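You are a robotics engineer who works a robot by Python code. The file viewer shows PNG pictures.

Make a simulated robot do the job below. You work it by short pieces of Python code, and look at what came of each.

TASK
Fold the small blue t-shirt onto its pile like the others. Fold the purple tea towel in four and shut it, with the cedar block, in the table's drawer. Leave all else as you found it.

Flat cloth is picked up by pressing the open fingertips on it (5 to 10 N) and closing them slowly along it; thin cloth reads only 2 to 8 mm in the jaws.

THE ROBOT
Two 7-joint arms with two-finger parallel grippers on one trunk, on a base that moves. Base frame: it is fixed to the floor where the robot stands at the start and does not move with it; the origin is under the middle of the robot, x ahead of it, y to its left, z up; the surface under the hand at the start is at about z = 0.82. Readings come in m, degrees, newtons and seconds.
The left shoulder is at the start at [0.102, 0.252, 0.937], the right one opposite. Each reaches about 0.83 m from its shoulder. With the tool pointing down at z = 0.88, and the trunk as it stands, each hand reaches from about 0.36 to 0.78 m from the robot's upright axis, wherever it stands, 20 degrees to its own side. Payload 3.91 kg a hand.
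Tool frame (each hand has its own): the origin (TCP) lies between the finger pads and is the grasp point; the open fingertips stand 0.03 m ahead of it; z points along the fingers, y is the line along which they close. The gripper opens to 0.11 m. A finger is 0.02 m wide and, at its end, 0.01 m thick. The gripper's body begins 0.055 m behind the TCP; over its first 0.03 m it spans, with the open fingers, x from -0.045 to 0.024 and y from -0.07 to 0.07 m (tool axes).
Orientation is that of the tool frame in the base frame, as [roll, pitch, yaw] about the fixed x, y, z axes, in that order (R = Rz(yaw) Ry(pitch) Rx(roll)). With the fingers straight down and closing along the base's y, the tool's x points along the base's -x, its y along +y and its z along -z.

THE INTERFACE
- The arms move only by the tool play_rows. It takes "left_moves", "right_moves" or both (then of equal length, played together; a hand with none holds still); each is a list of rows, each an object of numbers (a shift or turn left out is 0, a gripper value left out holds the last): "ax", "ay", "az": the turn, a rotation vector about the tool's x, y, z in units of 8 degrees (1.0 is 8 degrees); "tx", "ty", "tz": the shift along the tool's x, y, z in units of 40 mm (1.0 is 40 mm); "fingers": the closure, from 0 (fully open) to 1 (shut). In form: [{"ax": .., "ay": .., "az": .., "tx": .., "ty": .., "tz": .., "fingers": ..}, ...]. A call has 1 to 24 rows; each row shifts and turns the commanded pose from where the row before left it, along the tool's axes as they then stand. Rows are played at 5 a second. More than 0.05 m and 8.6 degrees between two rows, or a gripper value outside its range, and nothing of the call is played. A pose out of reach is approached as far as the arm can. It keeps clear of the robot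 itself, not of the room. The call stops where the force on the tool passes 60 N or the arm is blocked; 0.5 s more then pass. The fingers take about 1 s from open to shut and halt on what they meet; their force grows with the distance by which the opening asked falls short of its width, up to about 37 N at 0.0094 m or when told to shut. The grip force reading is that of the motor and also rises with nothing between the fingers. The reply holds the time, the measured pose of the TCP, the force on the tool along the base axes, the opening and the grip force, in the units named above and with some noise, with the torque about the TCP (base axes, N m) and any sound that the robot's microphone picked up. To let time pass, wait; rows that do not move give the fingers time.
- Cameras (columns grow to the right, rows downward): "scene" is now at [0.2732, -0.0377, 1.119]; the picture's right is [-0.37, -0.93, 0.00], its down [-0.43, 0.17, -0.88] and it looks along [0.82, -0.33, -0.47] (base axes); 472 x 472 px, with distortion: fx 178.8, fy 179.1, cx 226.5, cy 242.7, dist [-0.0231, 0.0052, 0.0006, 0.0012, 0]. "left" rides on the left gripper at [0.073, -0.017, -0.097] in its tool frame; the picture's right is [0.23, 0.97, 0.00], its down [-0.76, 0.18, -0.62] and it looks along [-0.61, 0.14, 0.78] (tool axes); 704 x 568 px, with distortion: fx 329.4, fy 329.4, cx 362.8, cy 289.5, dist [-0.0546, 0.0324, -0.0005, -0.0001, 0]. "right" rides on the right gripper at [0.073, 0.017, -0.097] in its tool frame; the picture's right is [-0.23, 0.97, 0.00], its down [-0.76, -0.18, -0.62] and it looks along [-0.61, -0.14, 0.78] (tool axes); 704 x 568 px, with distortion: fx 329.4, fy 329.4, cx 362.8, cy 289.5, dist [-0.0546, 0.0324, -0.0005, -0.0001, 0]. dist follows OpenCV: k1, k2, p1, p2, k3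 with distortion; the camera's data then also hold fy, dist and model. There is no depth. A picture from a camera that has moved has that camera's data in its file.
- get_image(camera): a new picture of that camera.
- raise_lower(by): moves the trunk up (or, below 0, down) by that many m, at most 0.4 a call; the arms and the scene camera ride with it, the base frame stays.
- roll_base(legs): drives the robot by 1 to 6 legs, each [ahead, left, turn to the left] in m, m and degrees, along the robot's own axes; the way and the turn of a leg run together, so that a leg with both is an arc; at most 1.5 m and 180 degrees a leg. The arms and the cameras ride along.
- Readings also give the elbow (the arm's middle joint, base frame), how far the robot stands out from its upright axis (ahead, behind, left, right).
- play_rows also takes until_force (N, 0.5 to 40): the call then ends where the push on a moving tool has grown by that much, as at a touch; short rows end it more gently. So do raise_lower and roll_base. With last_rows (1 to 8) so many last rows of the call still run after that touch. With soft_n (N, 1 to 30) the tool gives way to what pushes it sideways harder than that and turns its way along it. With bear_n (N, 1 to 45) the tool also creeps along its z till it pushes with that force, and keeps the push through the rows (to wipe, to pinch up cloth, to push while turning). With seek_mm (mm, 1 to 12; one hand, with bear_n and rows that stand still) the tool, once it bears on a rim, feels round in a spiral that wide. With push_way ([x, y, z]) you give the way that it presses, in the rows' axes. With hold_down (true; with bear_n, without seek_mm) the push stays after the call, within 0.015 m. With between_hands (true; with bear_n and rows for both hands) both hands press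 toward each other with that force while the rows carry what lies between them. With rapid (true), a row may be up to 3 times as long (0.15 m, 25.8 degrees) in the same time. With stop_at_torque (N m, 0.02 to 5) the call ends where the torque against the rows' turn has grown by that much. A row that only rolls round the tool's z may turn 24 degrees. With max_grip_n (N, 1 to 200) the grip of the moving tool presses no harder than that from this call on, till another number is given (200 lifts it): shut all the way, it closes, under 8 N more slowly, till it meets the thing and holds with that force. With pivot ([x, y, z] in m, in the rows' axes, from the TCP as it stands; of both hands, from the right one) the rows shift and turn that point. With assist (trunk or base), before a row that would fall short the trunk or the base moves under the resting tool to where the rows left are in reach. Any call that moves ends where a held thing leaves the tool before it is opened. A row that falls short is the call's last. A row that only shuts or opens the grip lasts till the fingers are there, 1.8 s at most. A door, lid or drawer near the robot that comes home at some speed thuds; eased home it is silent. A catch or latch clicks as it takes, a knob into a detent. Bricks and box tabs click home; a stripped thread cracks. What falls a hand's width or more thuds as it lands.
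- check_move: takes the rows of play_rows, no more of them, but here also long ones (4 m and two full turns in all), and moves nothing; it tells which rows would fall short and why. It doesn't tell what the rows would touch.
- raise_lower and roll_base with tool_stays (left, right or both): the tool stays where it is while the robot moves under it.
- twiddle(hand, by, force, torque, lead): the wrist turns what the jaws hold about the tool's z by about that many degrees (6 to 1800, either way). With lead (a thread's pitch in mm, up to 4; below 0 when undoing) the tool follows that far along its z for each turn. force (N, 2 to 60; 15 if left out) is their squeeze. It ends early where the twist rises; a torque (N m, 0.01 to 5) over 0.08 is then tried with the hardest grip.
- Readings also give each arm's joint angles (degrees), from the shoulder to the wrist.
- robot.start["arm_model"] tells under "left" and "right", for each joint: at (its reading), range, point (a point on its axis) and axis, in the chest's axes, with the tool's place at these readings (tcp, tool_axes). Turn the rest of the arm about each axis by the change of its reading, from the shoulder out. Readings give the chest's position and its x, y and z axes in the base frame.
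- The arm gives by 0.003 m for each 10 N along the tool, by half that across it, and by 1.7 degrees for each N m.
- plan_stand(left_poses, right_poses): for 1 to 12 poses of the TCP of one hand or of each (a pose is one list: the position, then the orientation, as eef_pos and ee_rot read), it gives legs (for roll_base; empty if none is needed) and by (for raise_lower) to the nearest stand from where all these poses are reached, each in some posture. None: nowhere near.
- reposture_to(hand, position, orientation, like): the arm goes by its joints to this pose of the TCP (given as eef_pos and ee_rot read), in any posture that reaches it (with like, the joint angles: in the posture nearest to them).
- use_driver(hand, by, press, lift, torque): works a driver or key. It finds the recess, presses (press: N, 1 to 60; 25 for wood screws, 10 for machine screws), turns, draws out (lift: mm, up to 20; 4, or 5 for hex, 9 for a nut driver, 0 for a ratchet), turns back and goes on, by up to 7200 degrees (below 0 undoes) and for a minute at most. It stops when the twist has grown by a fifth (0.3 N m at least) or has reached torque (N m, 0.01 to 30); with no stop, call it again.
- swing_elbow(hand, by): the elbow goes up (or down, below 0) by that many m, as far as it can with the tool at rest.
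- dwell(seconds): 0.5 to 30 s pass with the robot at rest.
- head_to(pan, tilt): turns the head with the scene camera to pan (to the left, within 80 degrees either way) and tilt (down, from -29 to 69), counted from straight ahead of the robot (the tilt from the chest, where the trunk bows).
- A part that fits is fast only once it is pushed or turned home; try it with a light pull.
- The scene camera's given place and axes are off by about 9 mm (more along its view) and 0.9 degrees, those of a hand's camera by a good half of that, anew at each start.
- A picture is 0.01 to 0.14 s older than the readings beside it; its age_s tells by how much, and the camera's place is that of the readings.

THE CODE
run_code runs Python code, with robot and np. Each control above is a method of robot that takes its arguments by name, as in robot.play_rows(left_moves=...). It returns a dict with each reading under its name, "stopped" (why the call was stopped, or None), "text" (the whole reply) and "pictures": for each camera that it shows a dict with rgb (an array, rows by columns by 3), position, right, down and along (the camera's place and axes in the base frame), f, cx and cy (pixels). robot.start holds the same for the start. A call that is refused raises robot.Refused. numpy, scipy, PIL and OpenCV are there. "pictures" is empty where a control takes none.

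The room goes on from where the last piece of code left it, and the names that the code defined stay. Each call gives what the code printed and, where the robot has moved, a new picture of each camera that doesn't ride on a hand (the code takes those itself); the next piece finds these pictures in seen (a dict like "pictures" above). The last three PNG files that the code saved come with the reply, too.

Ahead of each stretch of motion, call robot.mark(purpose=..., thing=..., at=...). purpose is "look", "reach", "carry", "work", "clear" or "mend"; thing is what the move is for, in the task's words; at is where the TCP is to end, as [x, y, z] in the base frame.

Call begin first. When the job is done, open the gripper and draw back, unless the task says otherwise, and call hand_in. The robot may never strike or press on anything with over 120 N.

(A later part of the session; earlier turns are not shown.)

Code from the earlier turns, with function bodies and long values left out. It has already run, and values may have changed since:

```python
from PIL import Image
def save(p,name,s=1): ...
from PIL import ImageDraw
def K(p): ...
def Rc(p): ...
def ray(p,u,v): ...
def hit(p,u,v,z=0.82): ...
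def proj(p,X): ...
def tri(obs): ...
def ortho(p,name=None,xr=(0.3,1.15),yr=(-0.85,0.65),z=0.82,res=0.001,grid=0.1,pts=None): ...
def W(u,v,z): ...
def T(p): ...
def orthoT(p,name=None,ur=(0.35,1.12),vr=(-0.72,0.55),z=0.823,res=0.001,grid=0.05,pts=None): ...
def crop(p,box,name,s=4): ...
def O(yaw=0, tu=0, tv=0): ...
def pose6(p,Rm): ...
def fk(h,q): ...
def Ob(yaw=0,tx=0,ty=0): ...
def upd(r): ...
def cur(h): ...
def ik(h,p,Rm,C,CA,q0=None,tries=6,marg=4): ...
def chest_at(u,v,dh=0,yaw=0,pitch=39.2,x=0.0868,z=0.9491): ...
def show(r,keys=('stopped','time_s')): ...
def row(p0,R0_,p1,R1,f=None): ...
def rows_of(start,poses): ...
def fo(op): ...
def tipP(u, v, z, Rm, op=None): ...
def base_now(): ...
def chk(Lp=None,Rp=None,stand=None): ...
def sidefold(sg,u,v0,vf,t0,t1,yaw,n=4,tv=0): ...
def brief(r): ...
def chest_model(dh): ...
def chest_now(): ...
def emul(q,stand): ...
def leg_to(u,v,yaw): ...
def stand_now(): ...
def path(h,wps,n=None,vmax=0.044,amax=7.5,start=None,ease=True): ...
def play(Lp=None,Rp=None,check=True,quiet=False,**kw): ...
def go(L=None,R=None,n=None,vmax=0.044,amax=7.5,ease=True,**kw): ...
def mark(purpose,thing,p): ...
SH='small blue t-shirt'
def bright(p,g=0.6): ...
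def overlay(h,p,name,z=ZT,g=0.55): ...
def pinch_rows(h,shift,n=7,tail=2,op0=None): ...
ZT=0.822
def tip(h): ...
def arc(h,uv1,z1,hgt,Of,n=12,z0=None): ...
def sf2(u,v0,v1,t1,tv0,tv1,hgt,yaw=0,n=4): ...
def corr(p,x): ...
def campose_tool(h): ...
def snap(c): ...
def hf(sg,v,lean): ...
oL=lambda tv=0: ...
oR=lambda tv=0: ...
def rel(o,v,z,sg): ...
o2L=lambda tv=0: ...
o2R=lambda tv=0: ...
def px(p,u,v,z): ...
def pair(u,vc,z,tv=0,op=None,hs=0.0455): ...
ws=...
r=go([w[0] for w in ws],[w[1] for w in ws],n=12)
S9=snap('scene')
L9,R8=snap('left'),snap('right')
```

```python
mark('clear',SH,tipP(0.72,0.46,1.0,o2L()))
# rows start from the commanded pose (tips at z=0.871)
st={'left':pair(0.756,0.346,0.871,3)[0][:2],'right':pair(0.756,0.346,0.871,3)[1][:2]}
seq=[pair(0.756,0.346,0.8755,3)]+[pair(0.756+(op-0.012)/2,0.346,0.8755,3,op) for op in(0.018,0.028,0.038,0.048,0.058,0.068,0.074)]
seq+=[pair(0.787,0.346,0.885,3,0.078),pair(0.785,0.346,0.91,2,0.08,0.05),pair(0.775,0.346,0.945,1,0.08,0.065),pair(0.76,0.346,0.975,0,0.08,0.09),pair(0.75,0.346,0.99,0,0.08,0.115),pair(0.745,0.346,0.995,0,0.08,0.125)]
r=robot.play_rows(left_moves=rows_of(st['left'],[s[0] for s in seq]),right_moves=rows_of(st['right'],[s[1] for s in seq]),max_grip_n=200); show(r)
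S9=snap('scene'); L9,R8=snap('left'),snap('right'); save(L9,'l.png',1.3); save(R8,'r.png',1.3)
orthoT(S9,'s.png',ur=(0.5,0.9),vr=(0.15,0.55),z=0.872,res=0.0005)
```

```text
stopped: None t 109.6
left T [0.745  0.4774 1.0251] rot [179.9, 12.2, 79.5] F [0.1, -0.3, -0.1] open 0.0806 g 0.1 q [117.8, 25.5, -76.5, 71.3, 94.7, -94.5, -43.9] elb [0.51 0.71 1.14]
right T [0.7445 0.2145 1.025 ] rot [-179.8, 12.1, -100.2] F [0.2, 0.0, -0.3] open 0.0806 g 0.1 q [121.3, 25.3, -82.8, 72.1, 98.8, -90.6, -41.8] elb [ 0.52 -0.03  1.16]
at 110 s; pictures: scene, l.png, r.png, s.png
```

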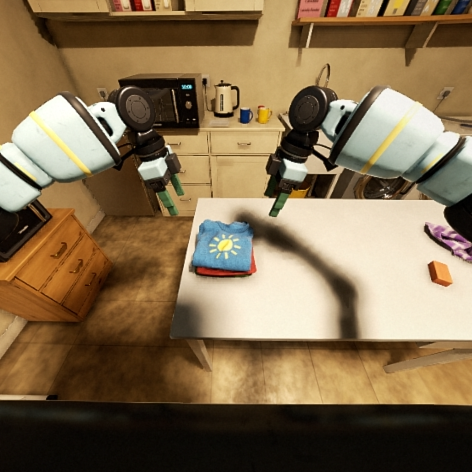

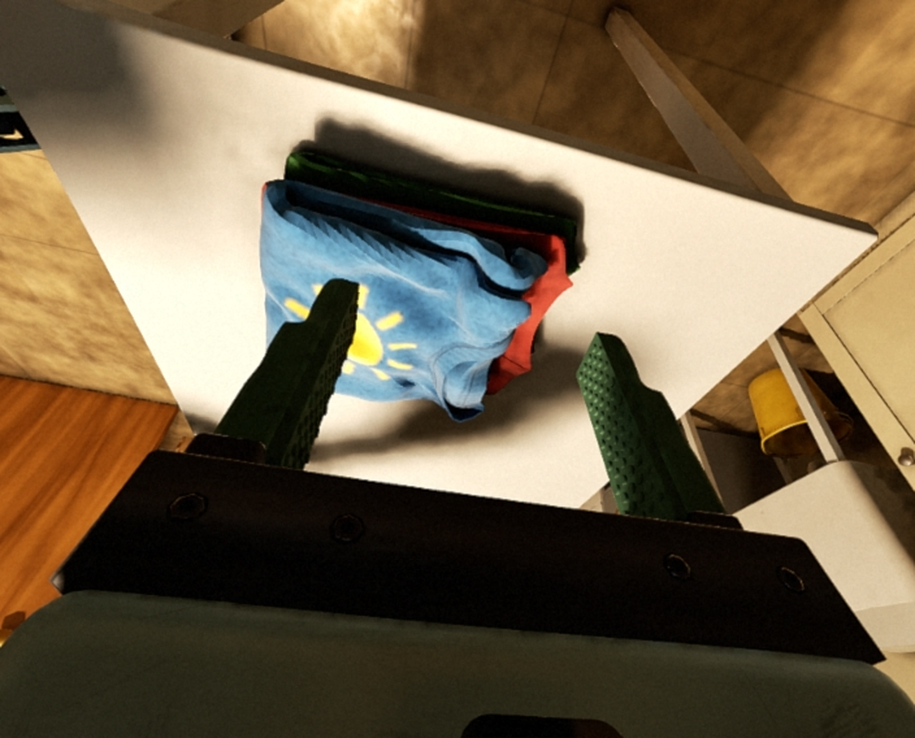

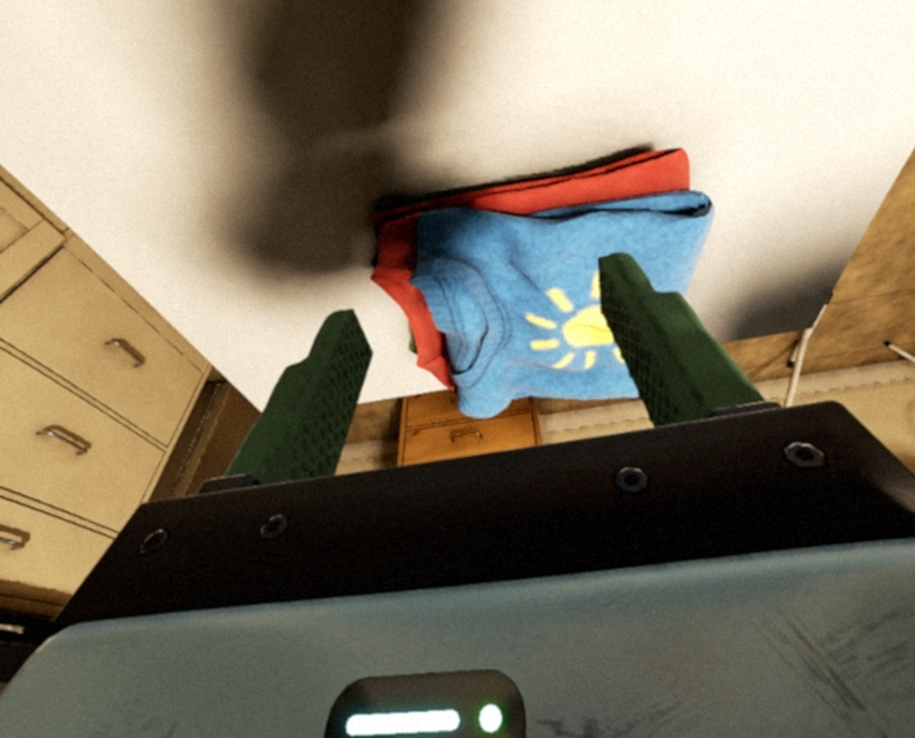

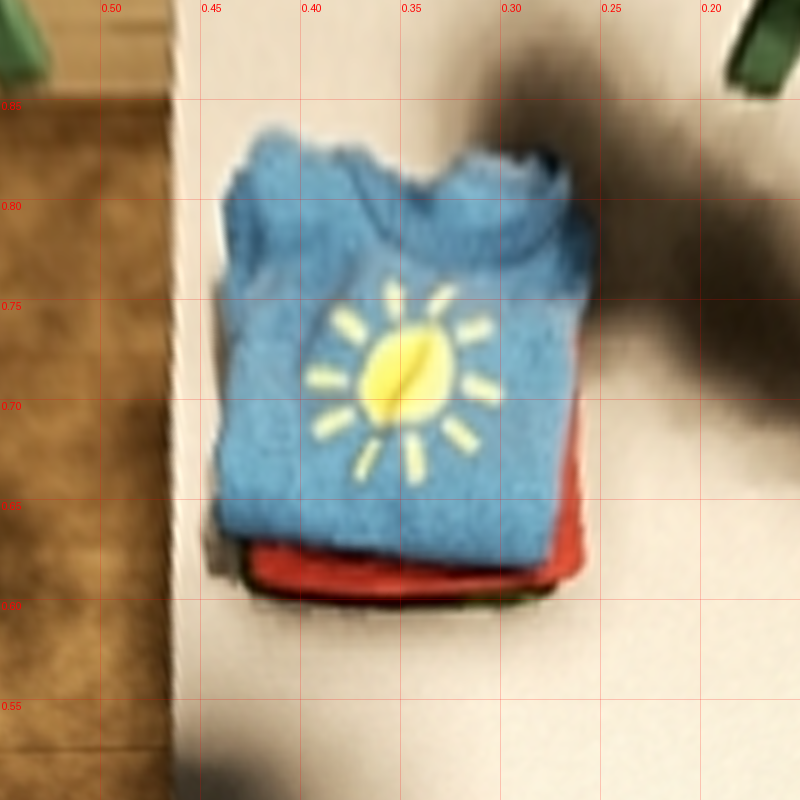

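```python
crop(bright(L9,0.8),(190,100,460,335),'l.png',5); crop(bright(R8,0.8),(275,105,560,330),'r.png',5); crop(bright(S9,0.8),(180,205,270,290),'s.png',10)
```

```text
at 110 s; pictures: l.png, r.png, s.png
```

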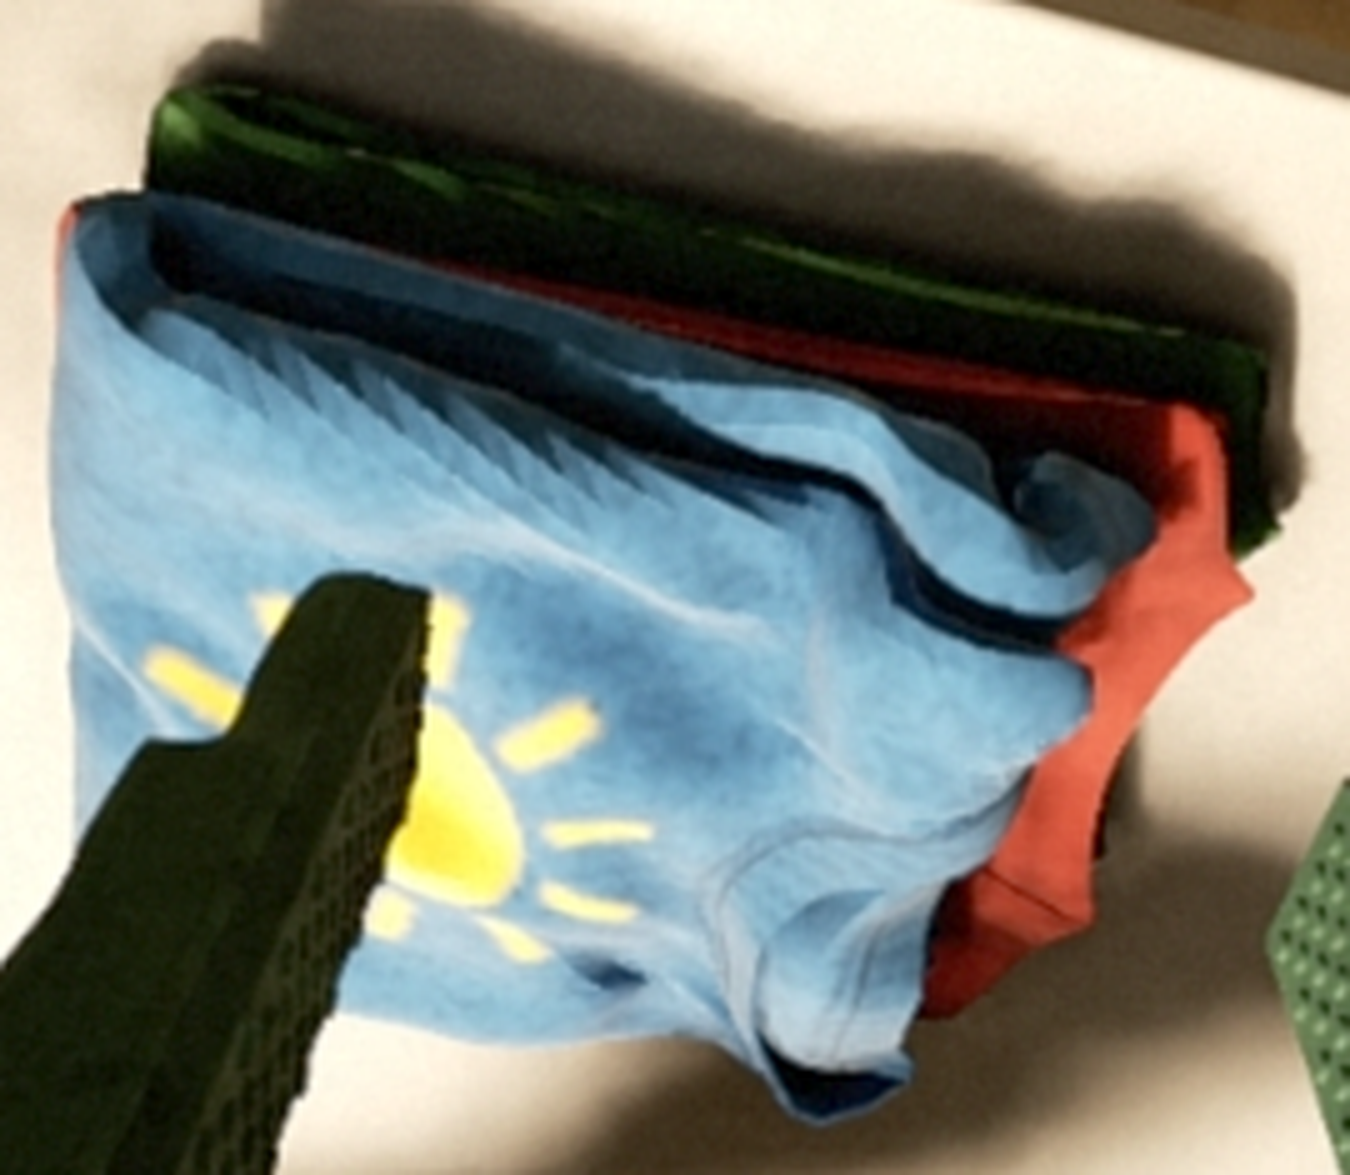

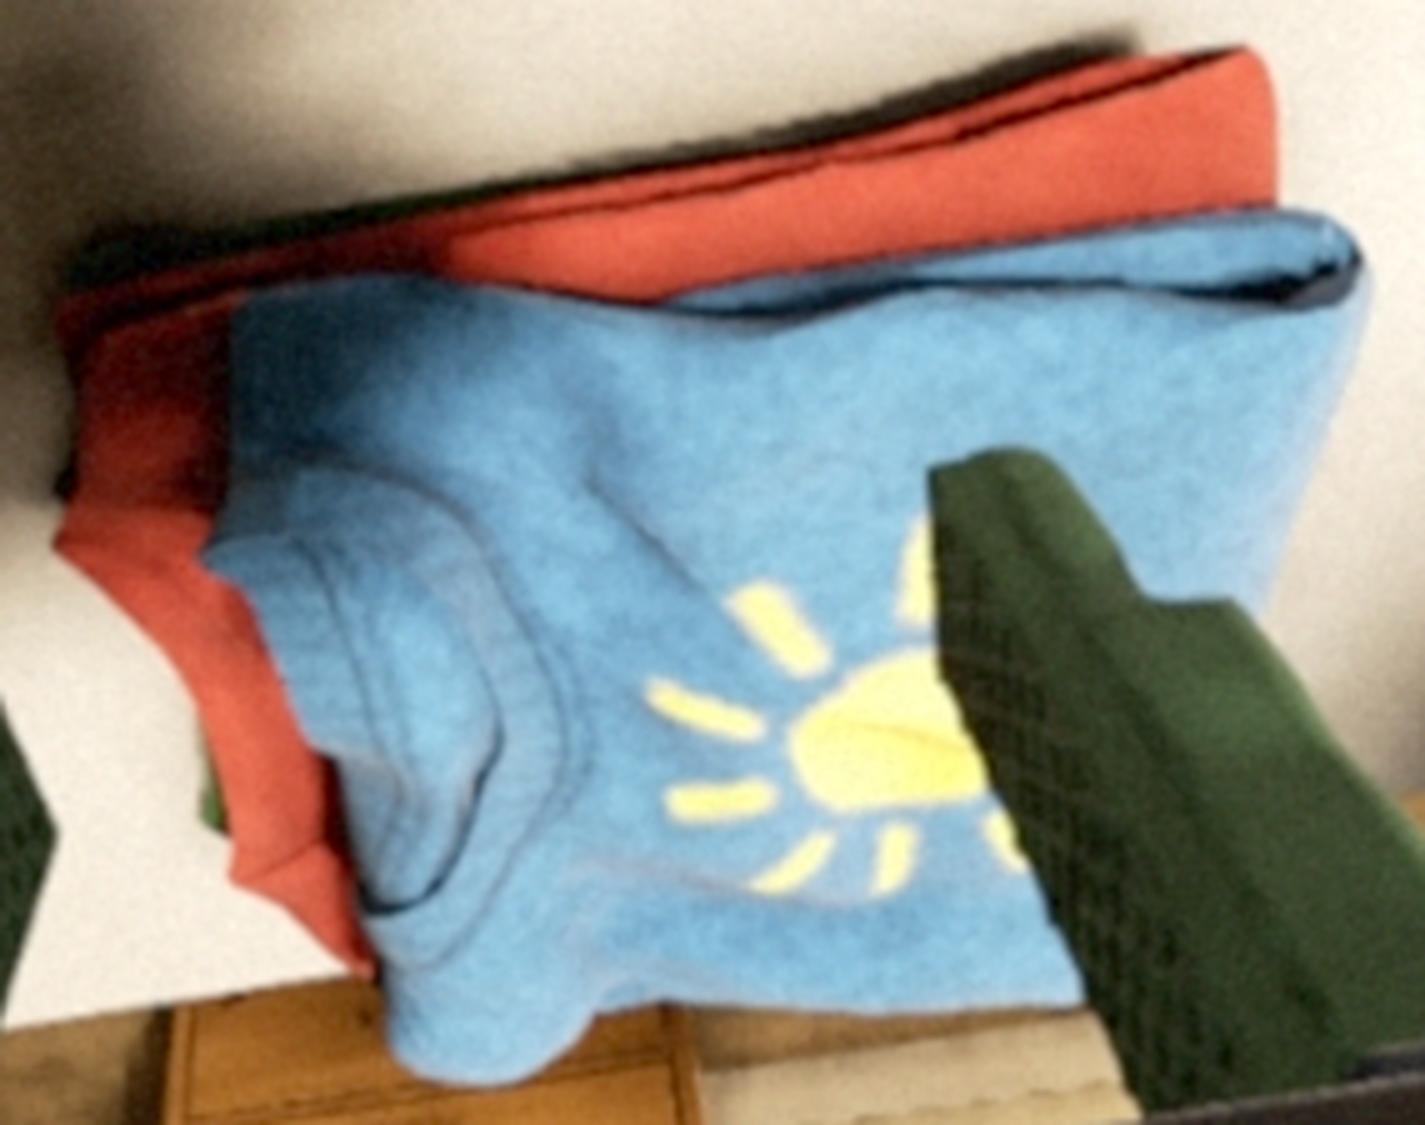

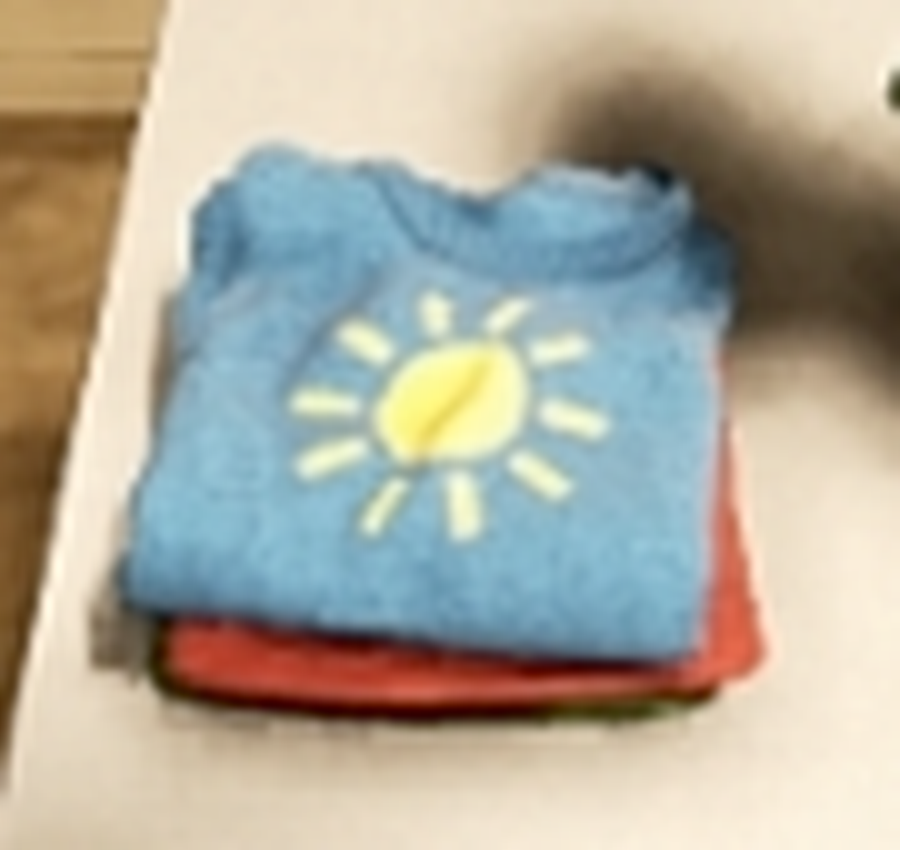

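```python
cl=lambda x,y:(L9,190+x/5,100+y/5); cr=lambda x,y:(R8,275+x/5,105+y/5); cs=lambda x,y:(S9,180+x/10,205+y/10)
for nm,o in (('left shoulder',[cl(1085,690),cr(440,1075),cs(270,150)]),('right collar tip',[cl(912,1078),cr(205,555)]),('neck bottom',[cl(700,900),cr(590,720)]),('sun',[cl(455,810),cr(915,730),cs(450,400)]),('curl',[cl(1100,590),cs(205,195)]),('coral collar L',[cl(1252,595),cr(232,880)]),('coral collar R',[cl(1092,918),cr(55,545)]),('fold NL',[cl(85,250),cs(130,590)]),('fold NR',[cr(1365,265),cs(690,655)])):
    X=tri(o); print(nm,np.round(T(X[0]),3),X[1])
for xy in((700,360),(860,400),(990,480),(1000,560),(1060,600),(1155,520),(1050,455),(1020,520),(1180,405),(800,350)):
    o,d=ray(*cl(*xy)); o=T(o); d=T(d); print(xy,[np.round(o+d*(v-o[1])/d[1],3).tolist() for v in(0.435,0.425)])
```

```text
left shoulder [0.788 0.408 0.909] [0.0017, 0.002, 0.0025]
right collar tip [0.795 0.28  0.895] [0.0, 0.0]
neck bottom [0.741 0.329 0.897] [0.0008, 0.0008]
sun [0.689 0.345 0.898] [0.0038, 0.0029, 0.0013]
curl [0.785 0.426 0.897] [0.0056, 0.0056]
coral collar L [0.831 0.396 0.856] [0.0011, 0.0011]
coral collar R [0.833 0.299 0.855] [0.0007, 0.0007]
fold NL [0.632 0.433 0.883] [0.0023, 0.0023]
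fold NR [0.613 0.281 0.88 ] [0.0022, 0.0022]
(700, 360) [[0.722, 0.435, 0.883], [0.722, 0.425, 0.867]]
(860, 400) [[0.747, 0.435, 0.884], [0.748, 0.425, 0.868]]
(990, 480) [[0.767, 0.435, 0.897], [0.77, 0.425, 0.882]]
(1000, 560) [[0.768, 0.435, 0.915], [0.771, 0.425, 0.902]]
(1060, 600) [[0.777, 0.435, 0.921], [0.781, 0.425, 0.908]]
(1155, 520) [[0.793, 0.435, 0.897], [0.797, 0.425, 0.882]]
(1050, 455) [[0.776, 0.435, 0.887], [0.78, 0.425, 0.871]]
(1020, 520) [[0.771, 0.435, 0.905], [0.775, 0.425, 0.89]]
(1180, 405) [[0.799, 0.435, 0.864], [0.805, 0.425, 0.846]]
(800, 350) [[0.737, 0.435, 0.874], [0.738, 0.425, 0.857]]
at 110 s; pictures: none, as the robot has not moved
```

```python
def lowP(u,v,z,Rm,op,setop=True):
    # pose that puts the middle of the lower fingertip at (u,v,z)
    y=Rm[:,1] if Rm[2,1]<0 else -Rm[:,1]
    return (W(u,v,z)-y*(op/2+0.005)-Rm[:,2]*0.03,Rm,fo(op) if setop else None)
oS=O(0,-72)
g=lowP(0.762,0.468,0.884,oS,0.055)
mark('mend',SH,g)
r=go(L=[tipP(0.755,0.485,0.96,O(-35,-50)),g])
L9,R8=snap('left'),snap('right'); save(bright(L9,0.7),'l.png',2)
```

```text
stopped: None t 113.9
left T [0.7619 0.4871 0.9251] rot [-108.2, 0.1, 169.8] F [0.3, -0.1, 0.0] open 0.054 g 0.1 q [88.3, 32.5, -59.3, 59.3, 133.2, -70.6, 5.6] elb [0.46 0.75 1.  ]
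right T [0.7447 0.2151 1.0247] rot [-179.9, 12.0, -100.2] F [0.0, 0.0, -0.8] open 0.0806 g 0.0 q [121.4, 25.2, -82.8, 71.9, 98.8, -90.7, -41.9] elb [ 0.52 -0.03  1.16]
at 114 s; pictures: scene, l.png
```

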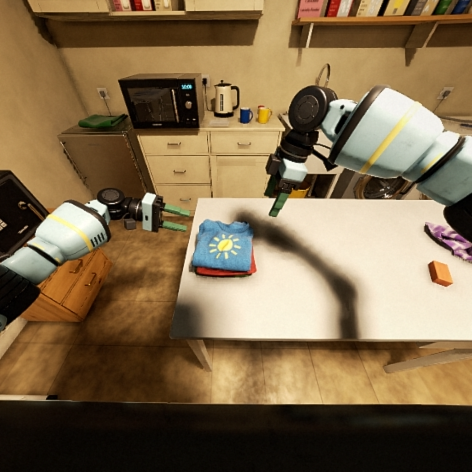

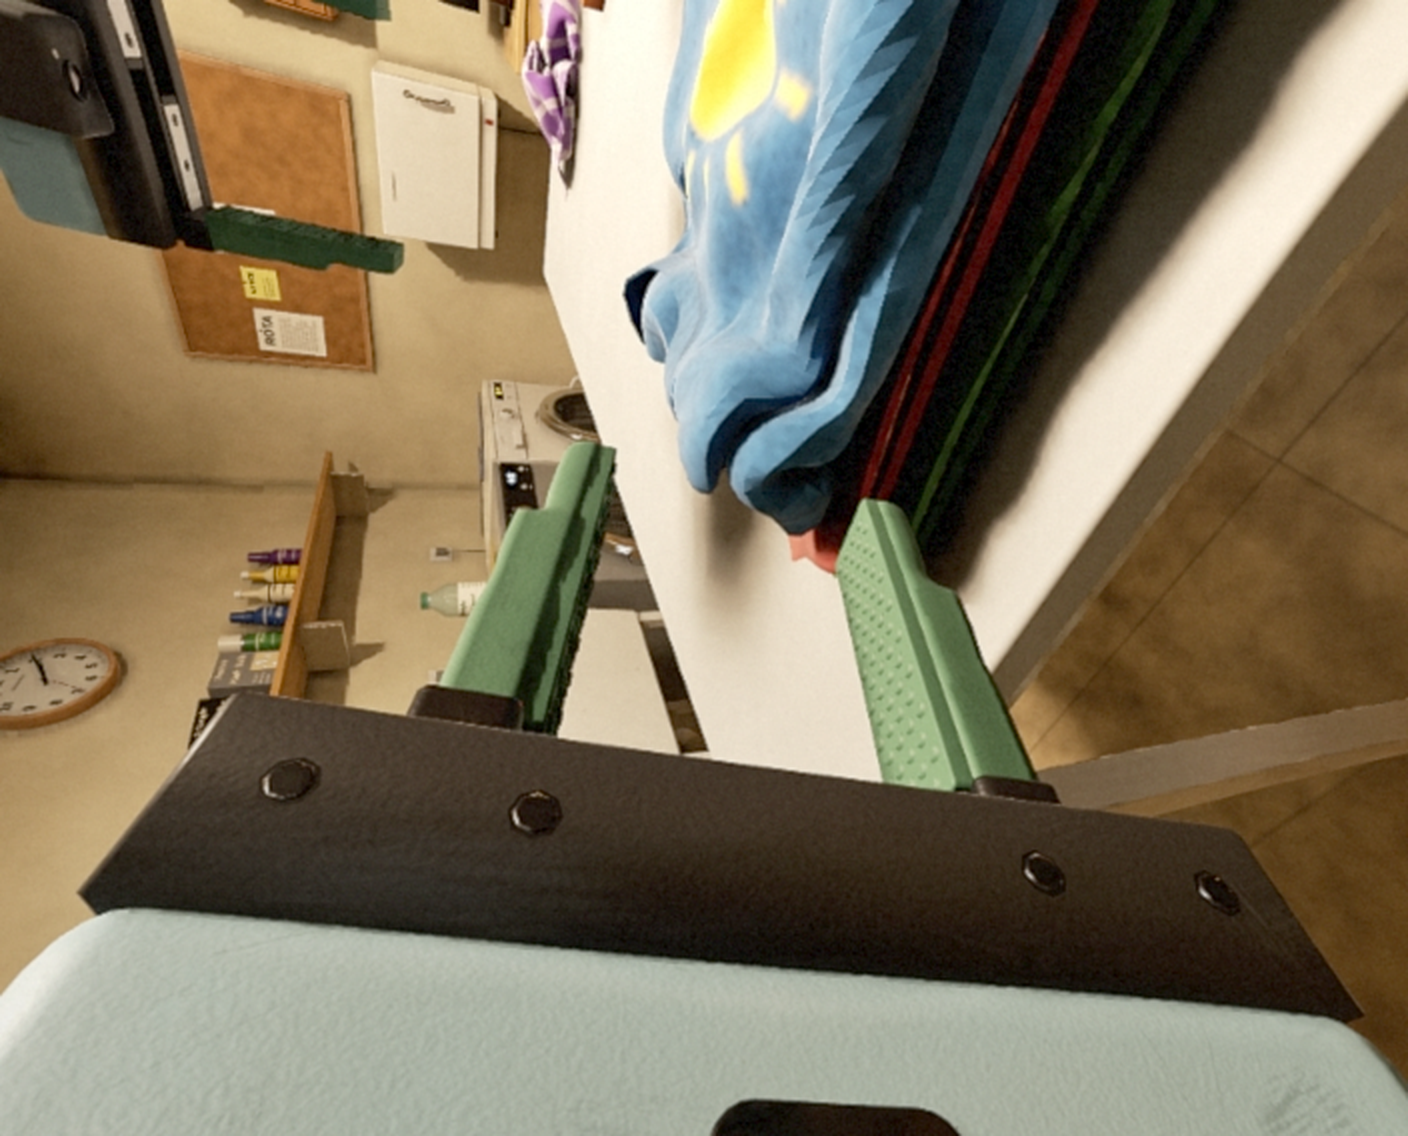

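```python
def marks(p,box,name,s,pts,g=0.6,rot=0):
    I=Image.fromarray(bright(p,g)['rgb']).crop(box).resize(((box[2]-box[0])*s,(box[3]-box[1])*s),Image.LANCZOS); D=ImageDraw.Draw(I)
    for q in pts:
        a=(proj(p,W(*q[:3]))[0]-box[:2])*s; D.ellipse([a[0]-3,a[1]-3,a[0]+3,a[1]+3],fill=q[3] if len(q)>3 else (255,255,0))
    I.rotate(rot,expand=True).save(name)
pts=[(u,0.43,z,(255,255,0) if abs(z-0.87)>1e-4 else (255,0,255)) for u in(0.73,0.74,0.75,0.76,0.77,0.78,0.79,0.80) for z in(0.86,0.87,0.88,0.89,0.90)]
marks(L9,(300,110,480,300),'l.png',6,pts,0.55,-90)
```

```text
at 114 s; pictures: l.png
```

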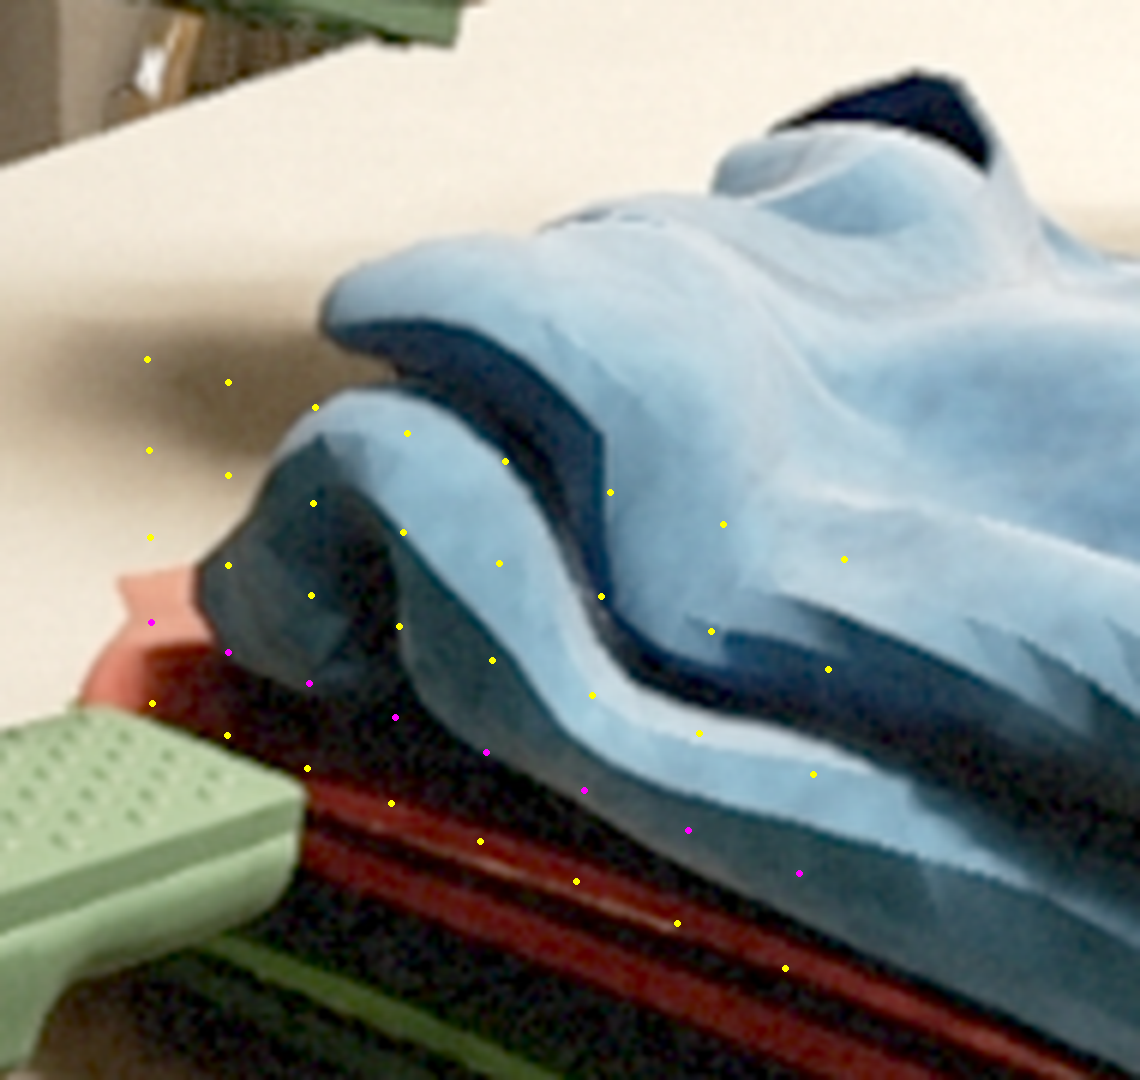

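```python
oS=O(0,-80)
r=go(L=[lowP(0.765,0.45,0.870,oS,0.055,False),lowP(0.765,0.437,0.8675,oS,0.055,False),lowP(0.765,0.416,0.8675,oS,0.055,False)],n=7)
L9,R8=snap('left'),snap('right'); marks(L9,(290,110,520,330),'l.png',5,[],0.55,-90); crop(bright(R8,0.8),(275,105,560,350),'r.png',4)
```

```text
stopped: None t 115.6
left T [0.7645 0.4398 0.9037] rot [-99.9, 0.1, 169.4] F [0.5, 0.2, 0.1] open 0.054 g 0.1 q [84.8, 25.2, -57.7, 52.9, 138.3, -69.4, -1.7] elb [0.47 0.71 0.98]
right T [0.7446 0.215  1.0246] rot [-179.9, 12.0, -100.2] F [0.0, 0.2, -0.6] open 0.0806 g 0.1 q [121.3, 25.2, -82.8, 71.9, 98.8, -90.7, -41.9] elb [ 0.52 -0.03  1.16]
at 116 s; pictures: scene, l.png, r.png
```

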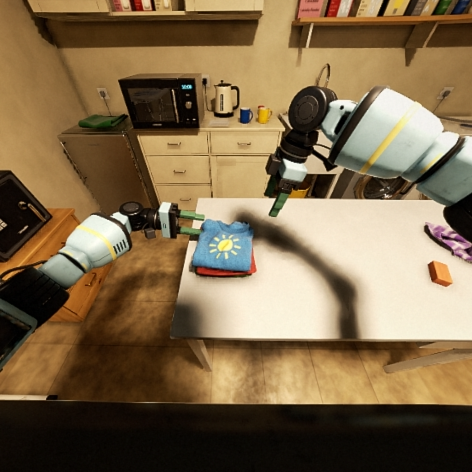

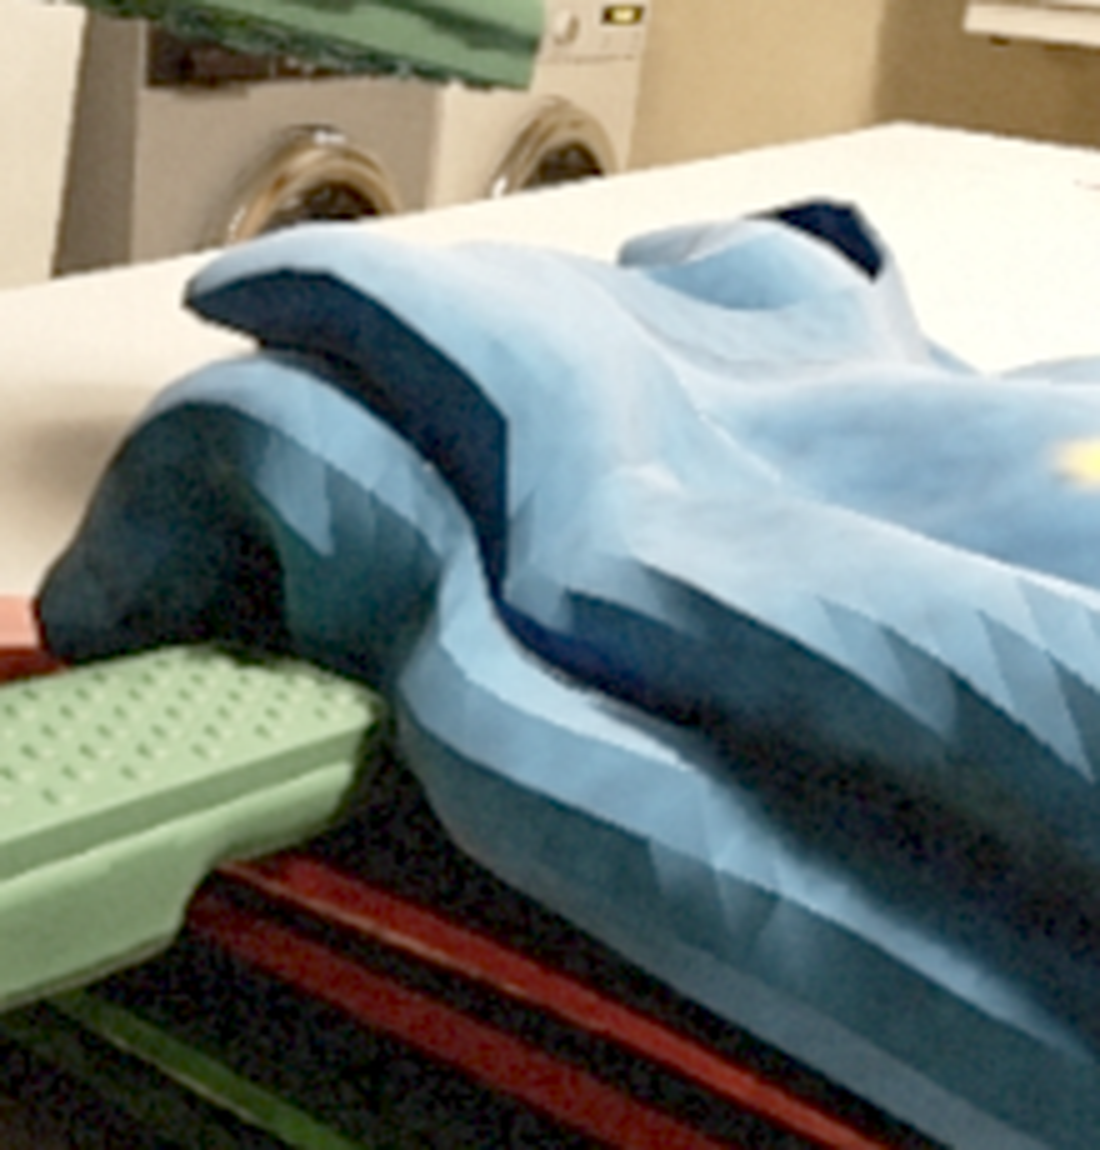

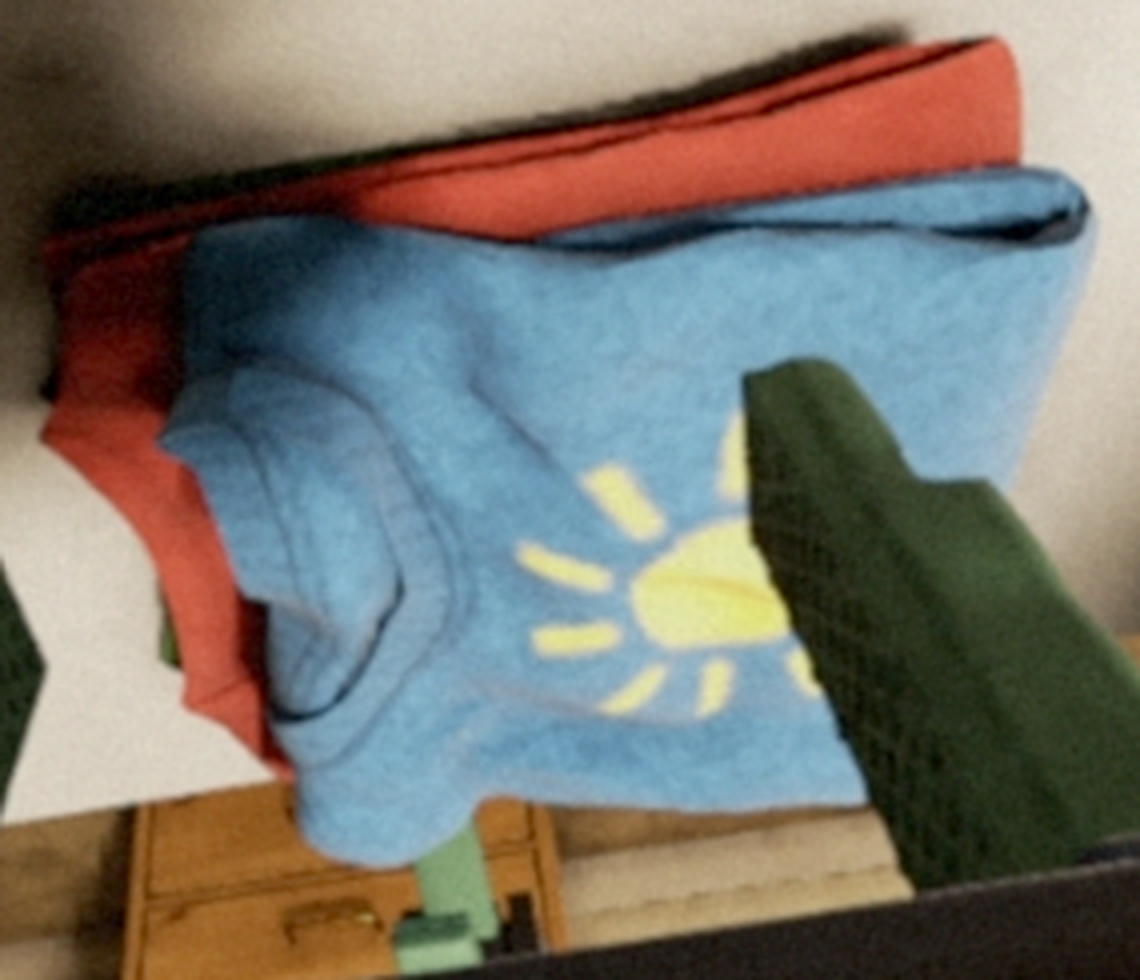

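```python
r=go(L=[lowP(0.767,0.413,0.875,oS,0.055,False),lowP(0.768,0.408,0.890,O(0,-84),0.055,False)],n=5)
L9,R8=snap('left'),snap('right'); marks(L9,(250,110,520,330),'l.png',5,[],0.55,-90); crop(bright(R8,0.8),(275,105,560,350),'r.png',4)
```

```text
stopped: None t 117.3
left T [0.7675 0.4342 0.9259] rot [-96.1, -0.3, 169.7] F [0.2, 0.2, -0.1] open 0.054 g 0.1 q [84.7, 24.5, -55.3, 53.6, 139.8, -69.4, -0.6] elb [0.47 0.71 0.98]
right T [0.7447 0.215  1.0247] rot [-179.9, 12.0, -100.2] F [0.2, 0.1, -0.5] open 0.0806 g 0.0 q [121.3, 25.2, -82.8, 71.9, 98.8, -90.7, -41.9] elb [ 0.52 -0.03  1.16]
at 117 s; pictures: scene, l.png, r.png
```

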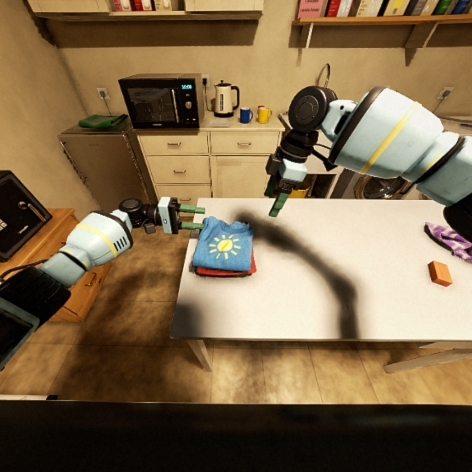

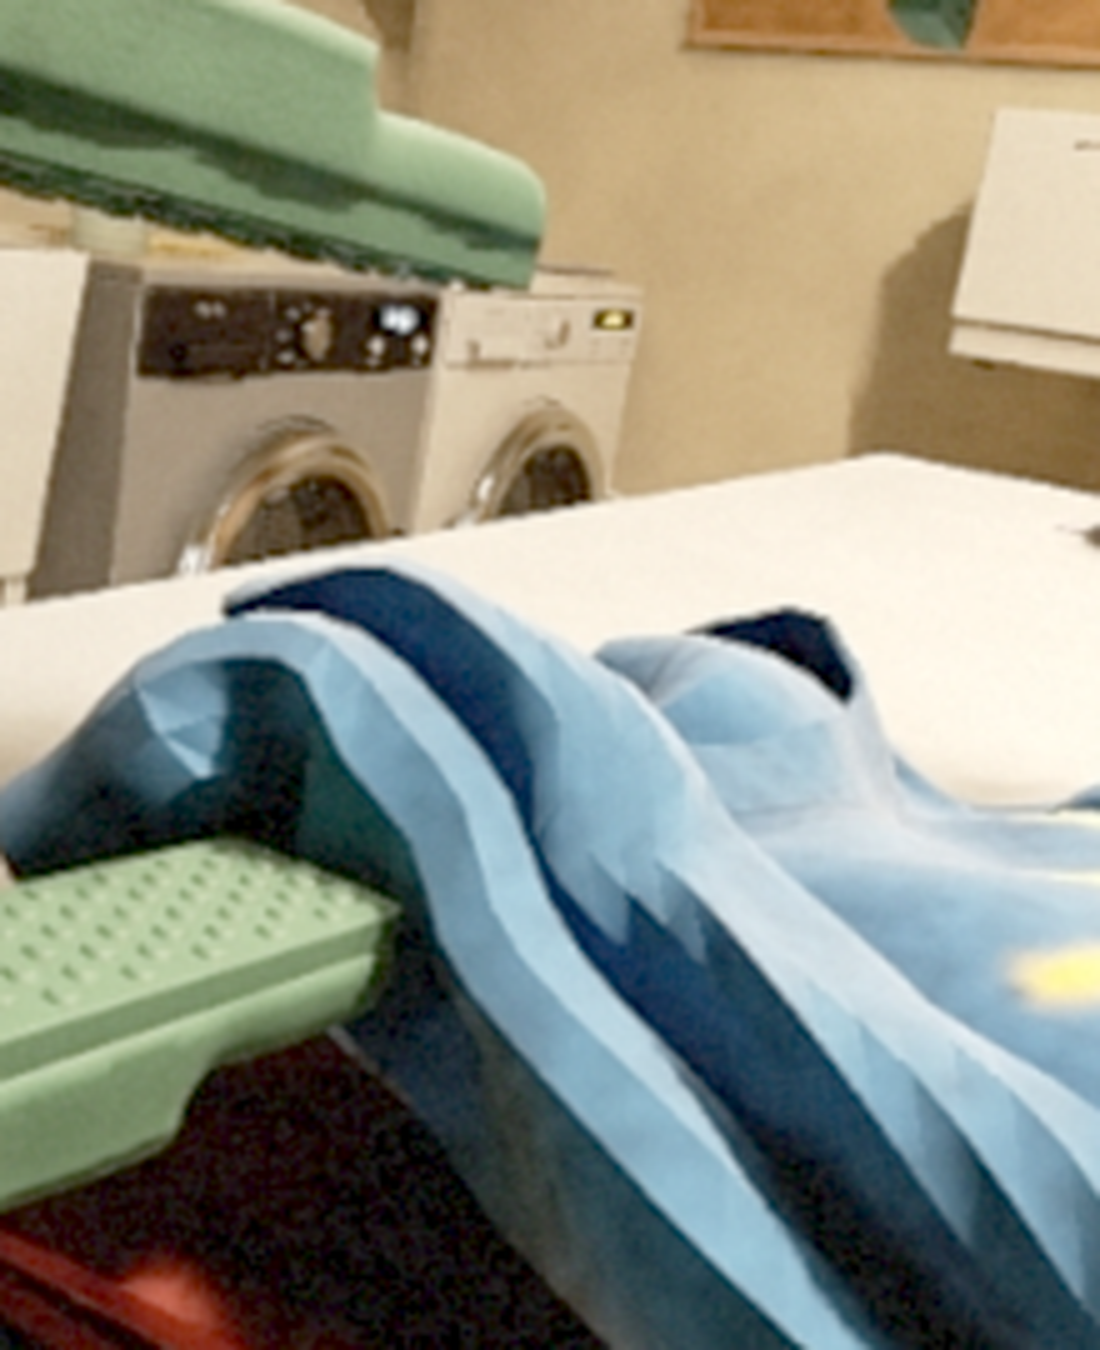

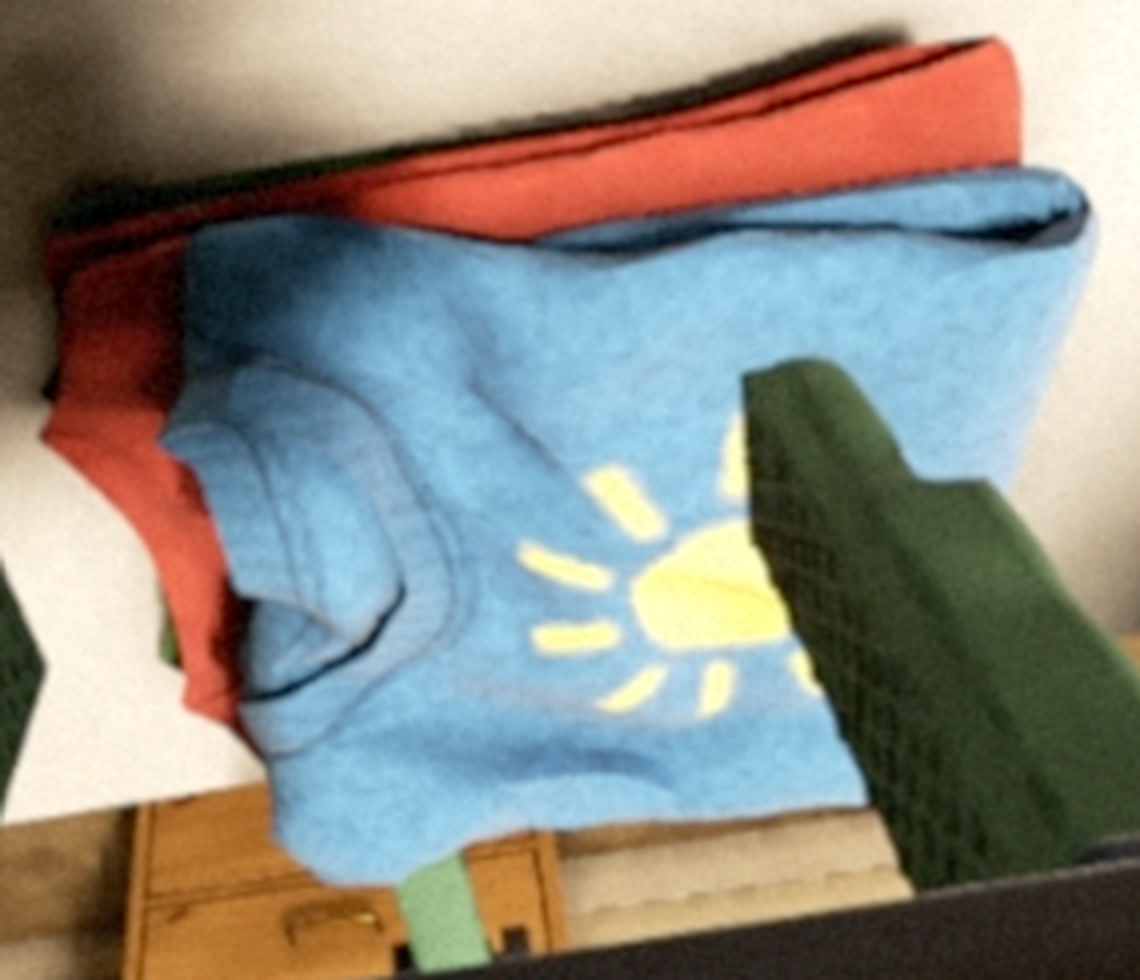

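```python
o=O(0,-84)
r=go(L=[lowP(0.781,0.398,0.893,o,0.055,False),lowP(0.795,0.385,0.890,o,0.055,False),lowP(0.812,0.382,0.884,o,0.055,False)],n=8)
L9,R8=snap('left'),snap('right'); marks(L9,(230,60,560,340),'l.png',4,[],0.55,-90); crop(bright(R8,0.8),(255,105,560,350),'r.png',4)
```

```text
stopped: None t 119.3
left T [0.8124 0.4078 0.9196] rot [-96.0, 0.2, 169.6] F [0.3, 0.1, 0.1] open 0.054 g 0.1 q [95.7, 6.0, -54.5, 14.6, 138.5, -83.3, -12.6] elb [0.52 0.6  1.03]
right T [0.7446 0.2149 1.0247] rot [-179.9, 12.0, -100.2] F [0.0, 0.5, -0.7] open 0.0806 g 0.1 q [121.3, 25.2, -82.8, 71.9, 98.8, -90.7, -41.9] elb [ 0.52 -0.03  1.16]
at 119 s; pictures: scene, l.png, r.png
```

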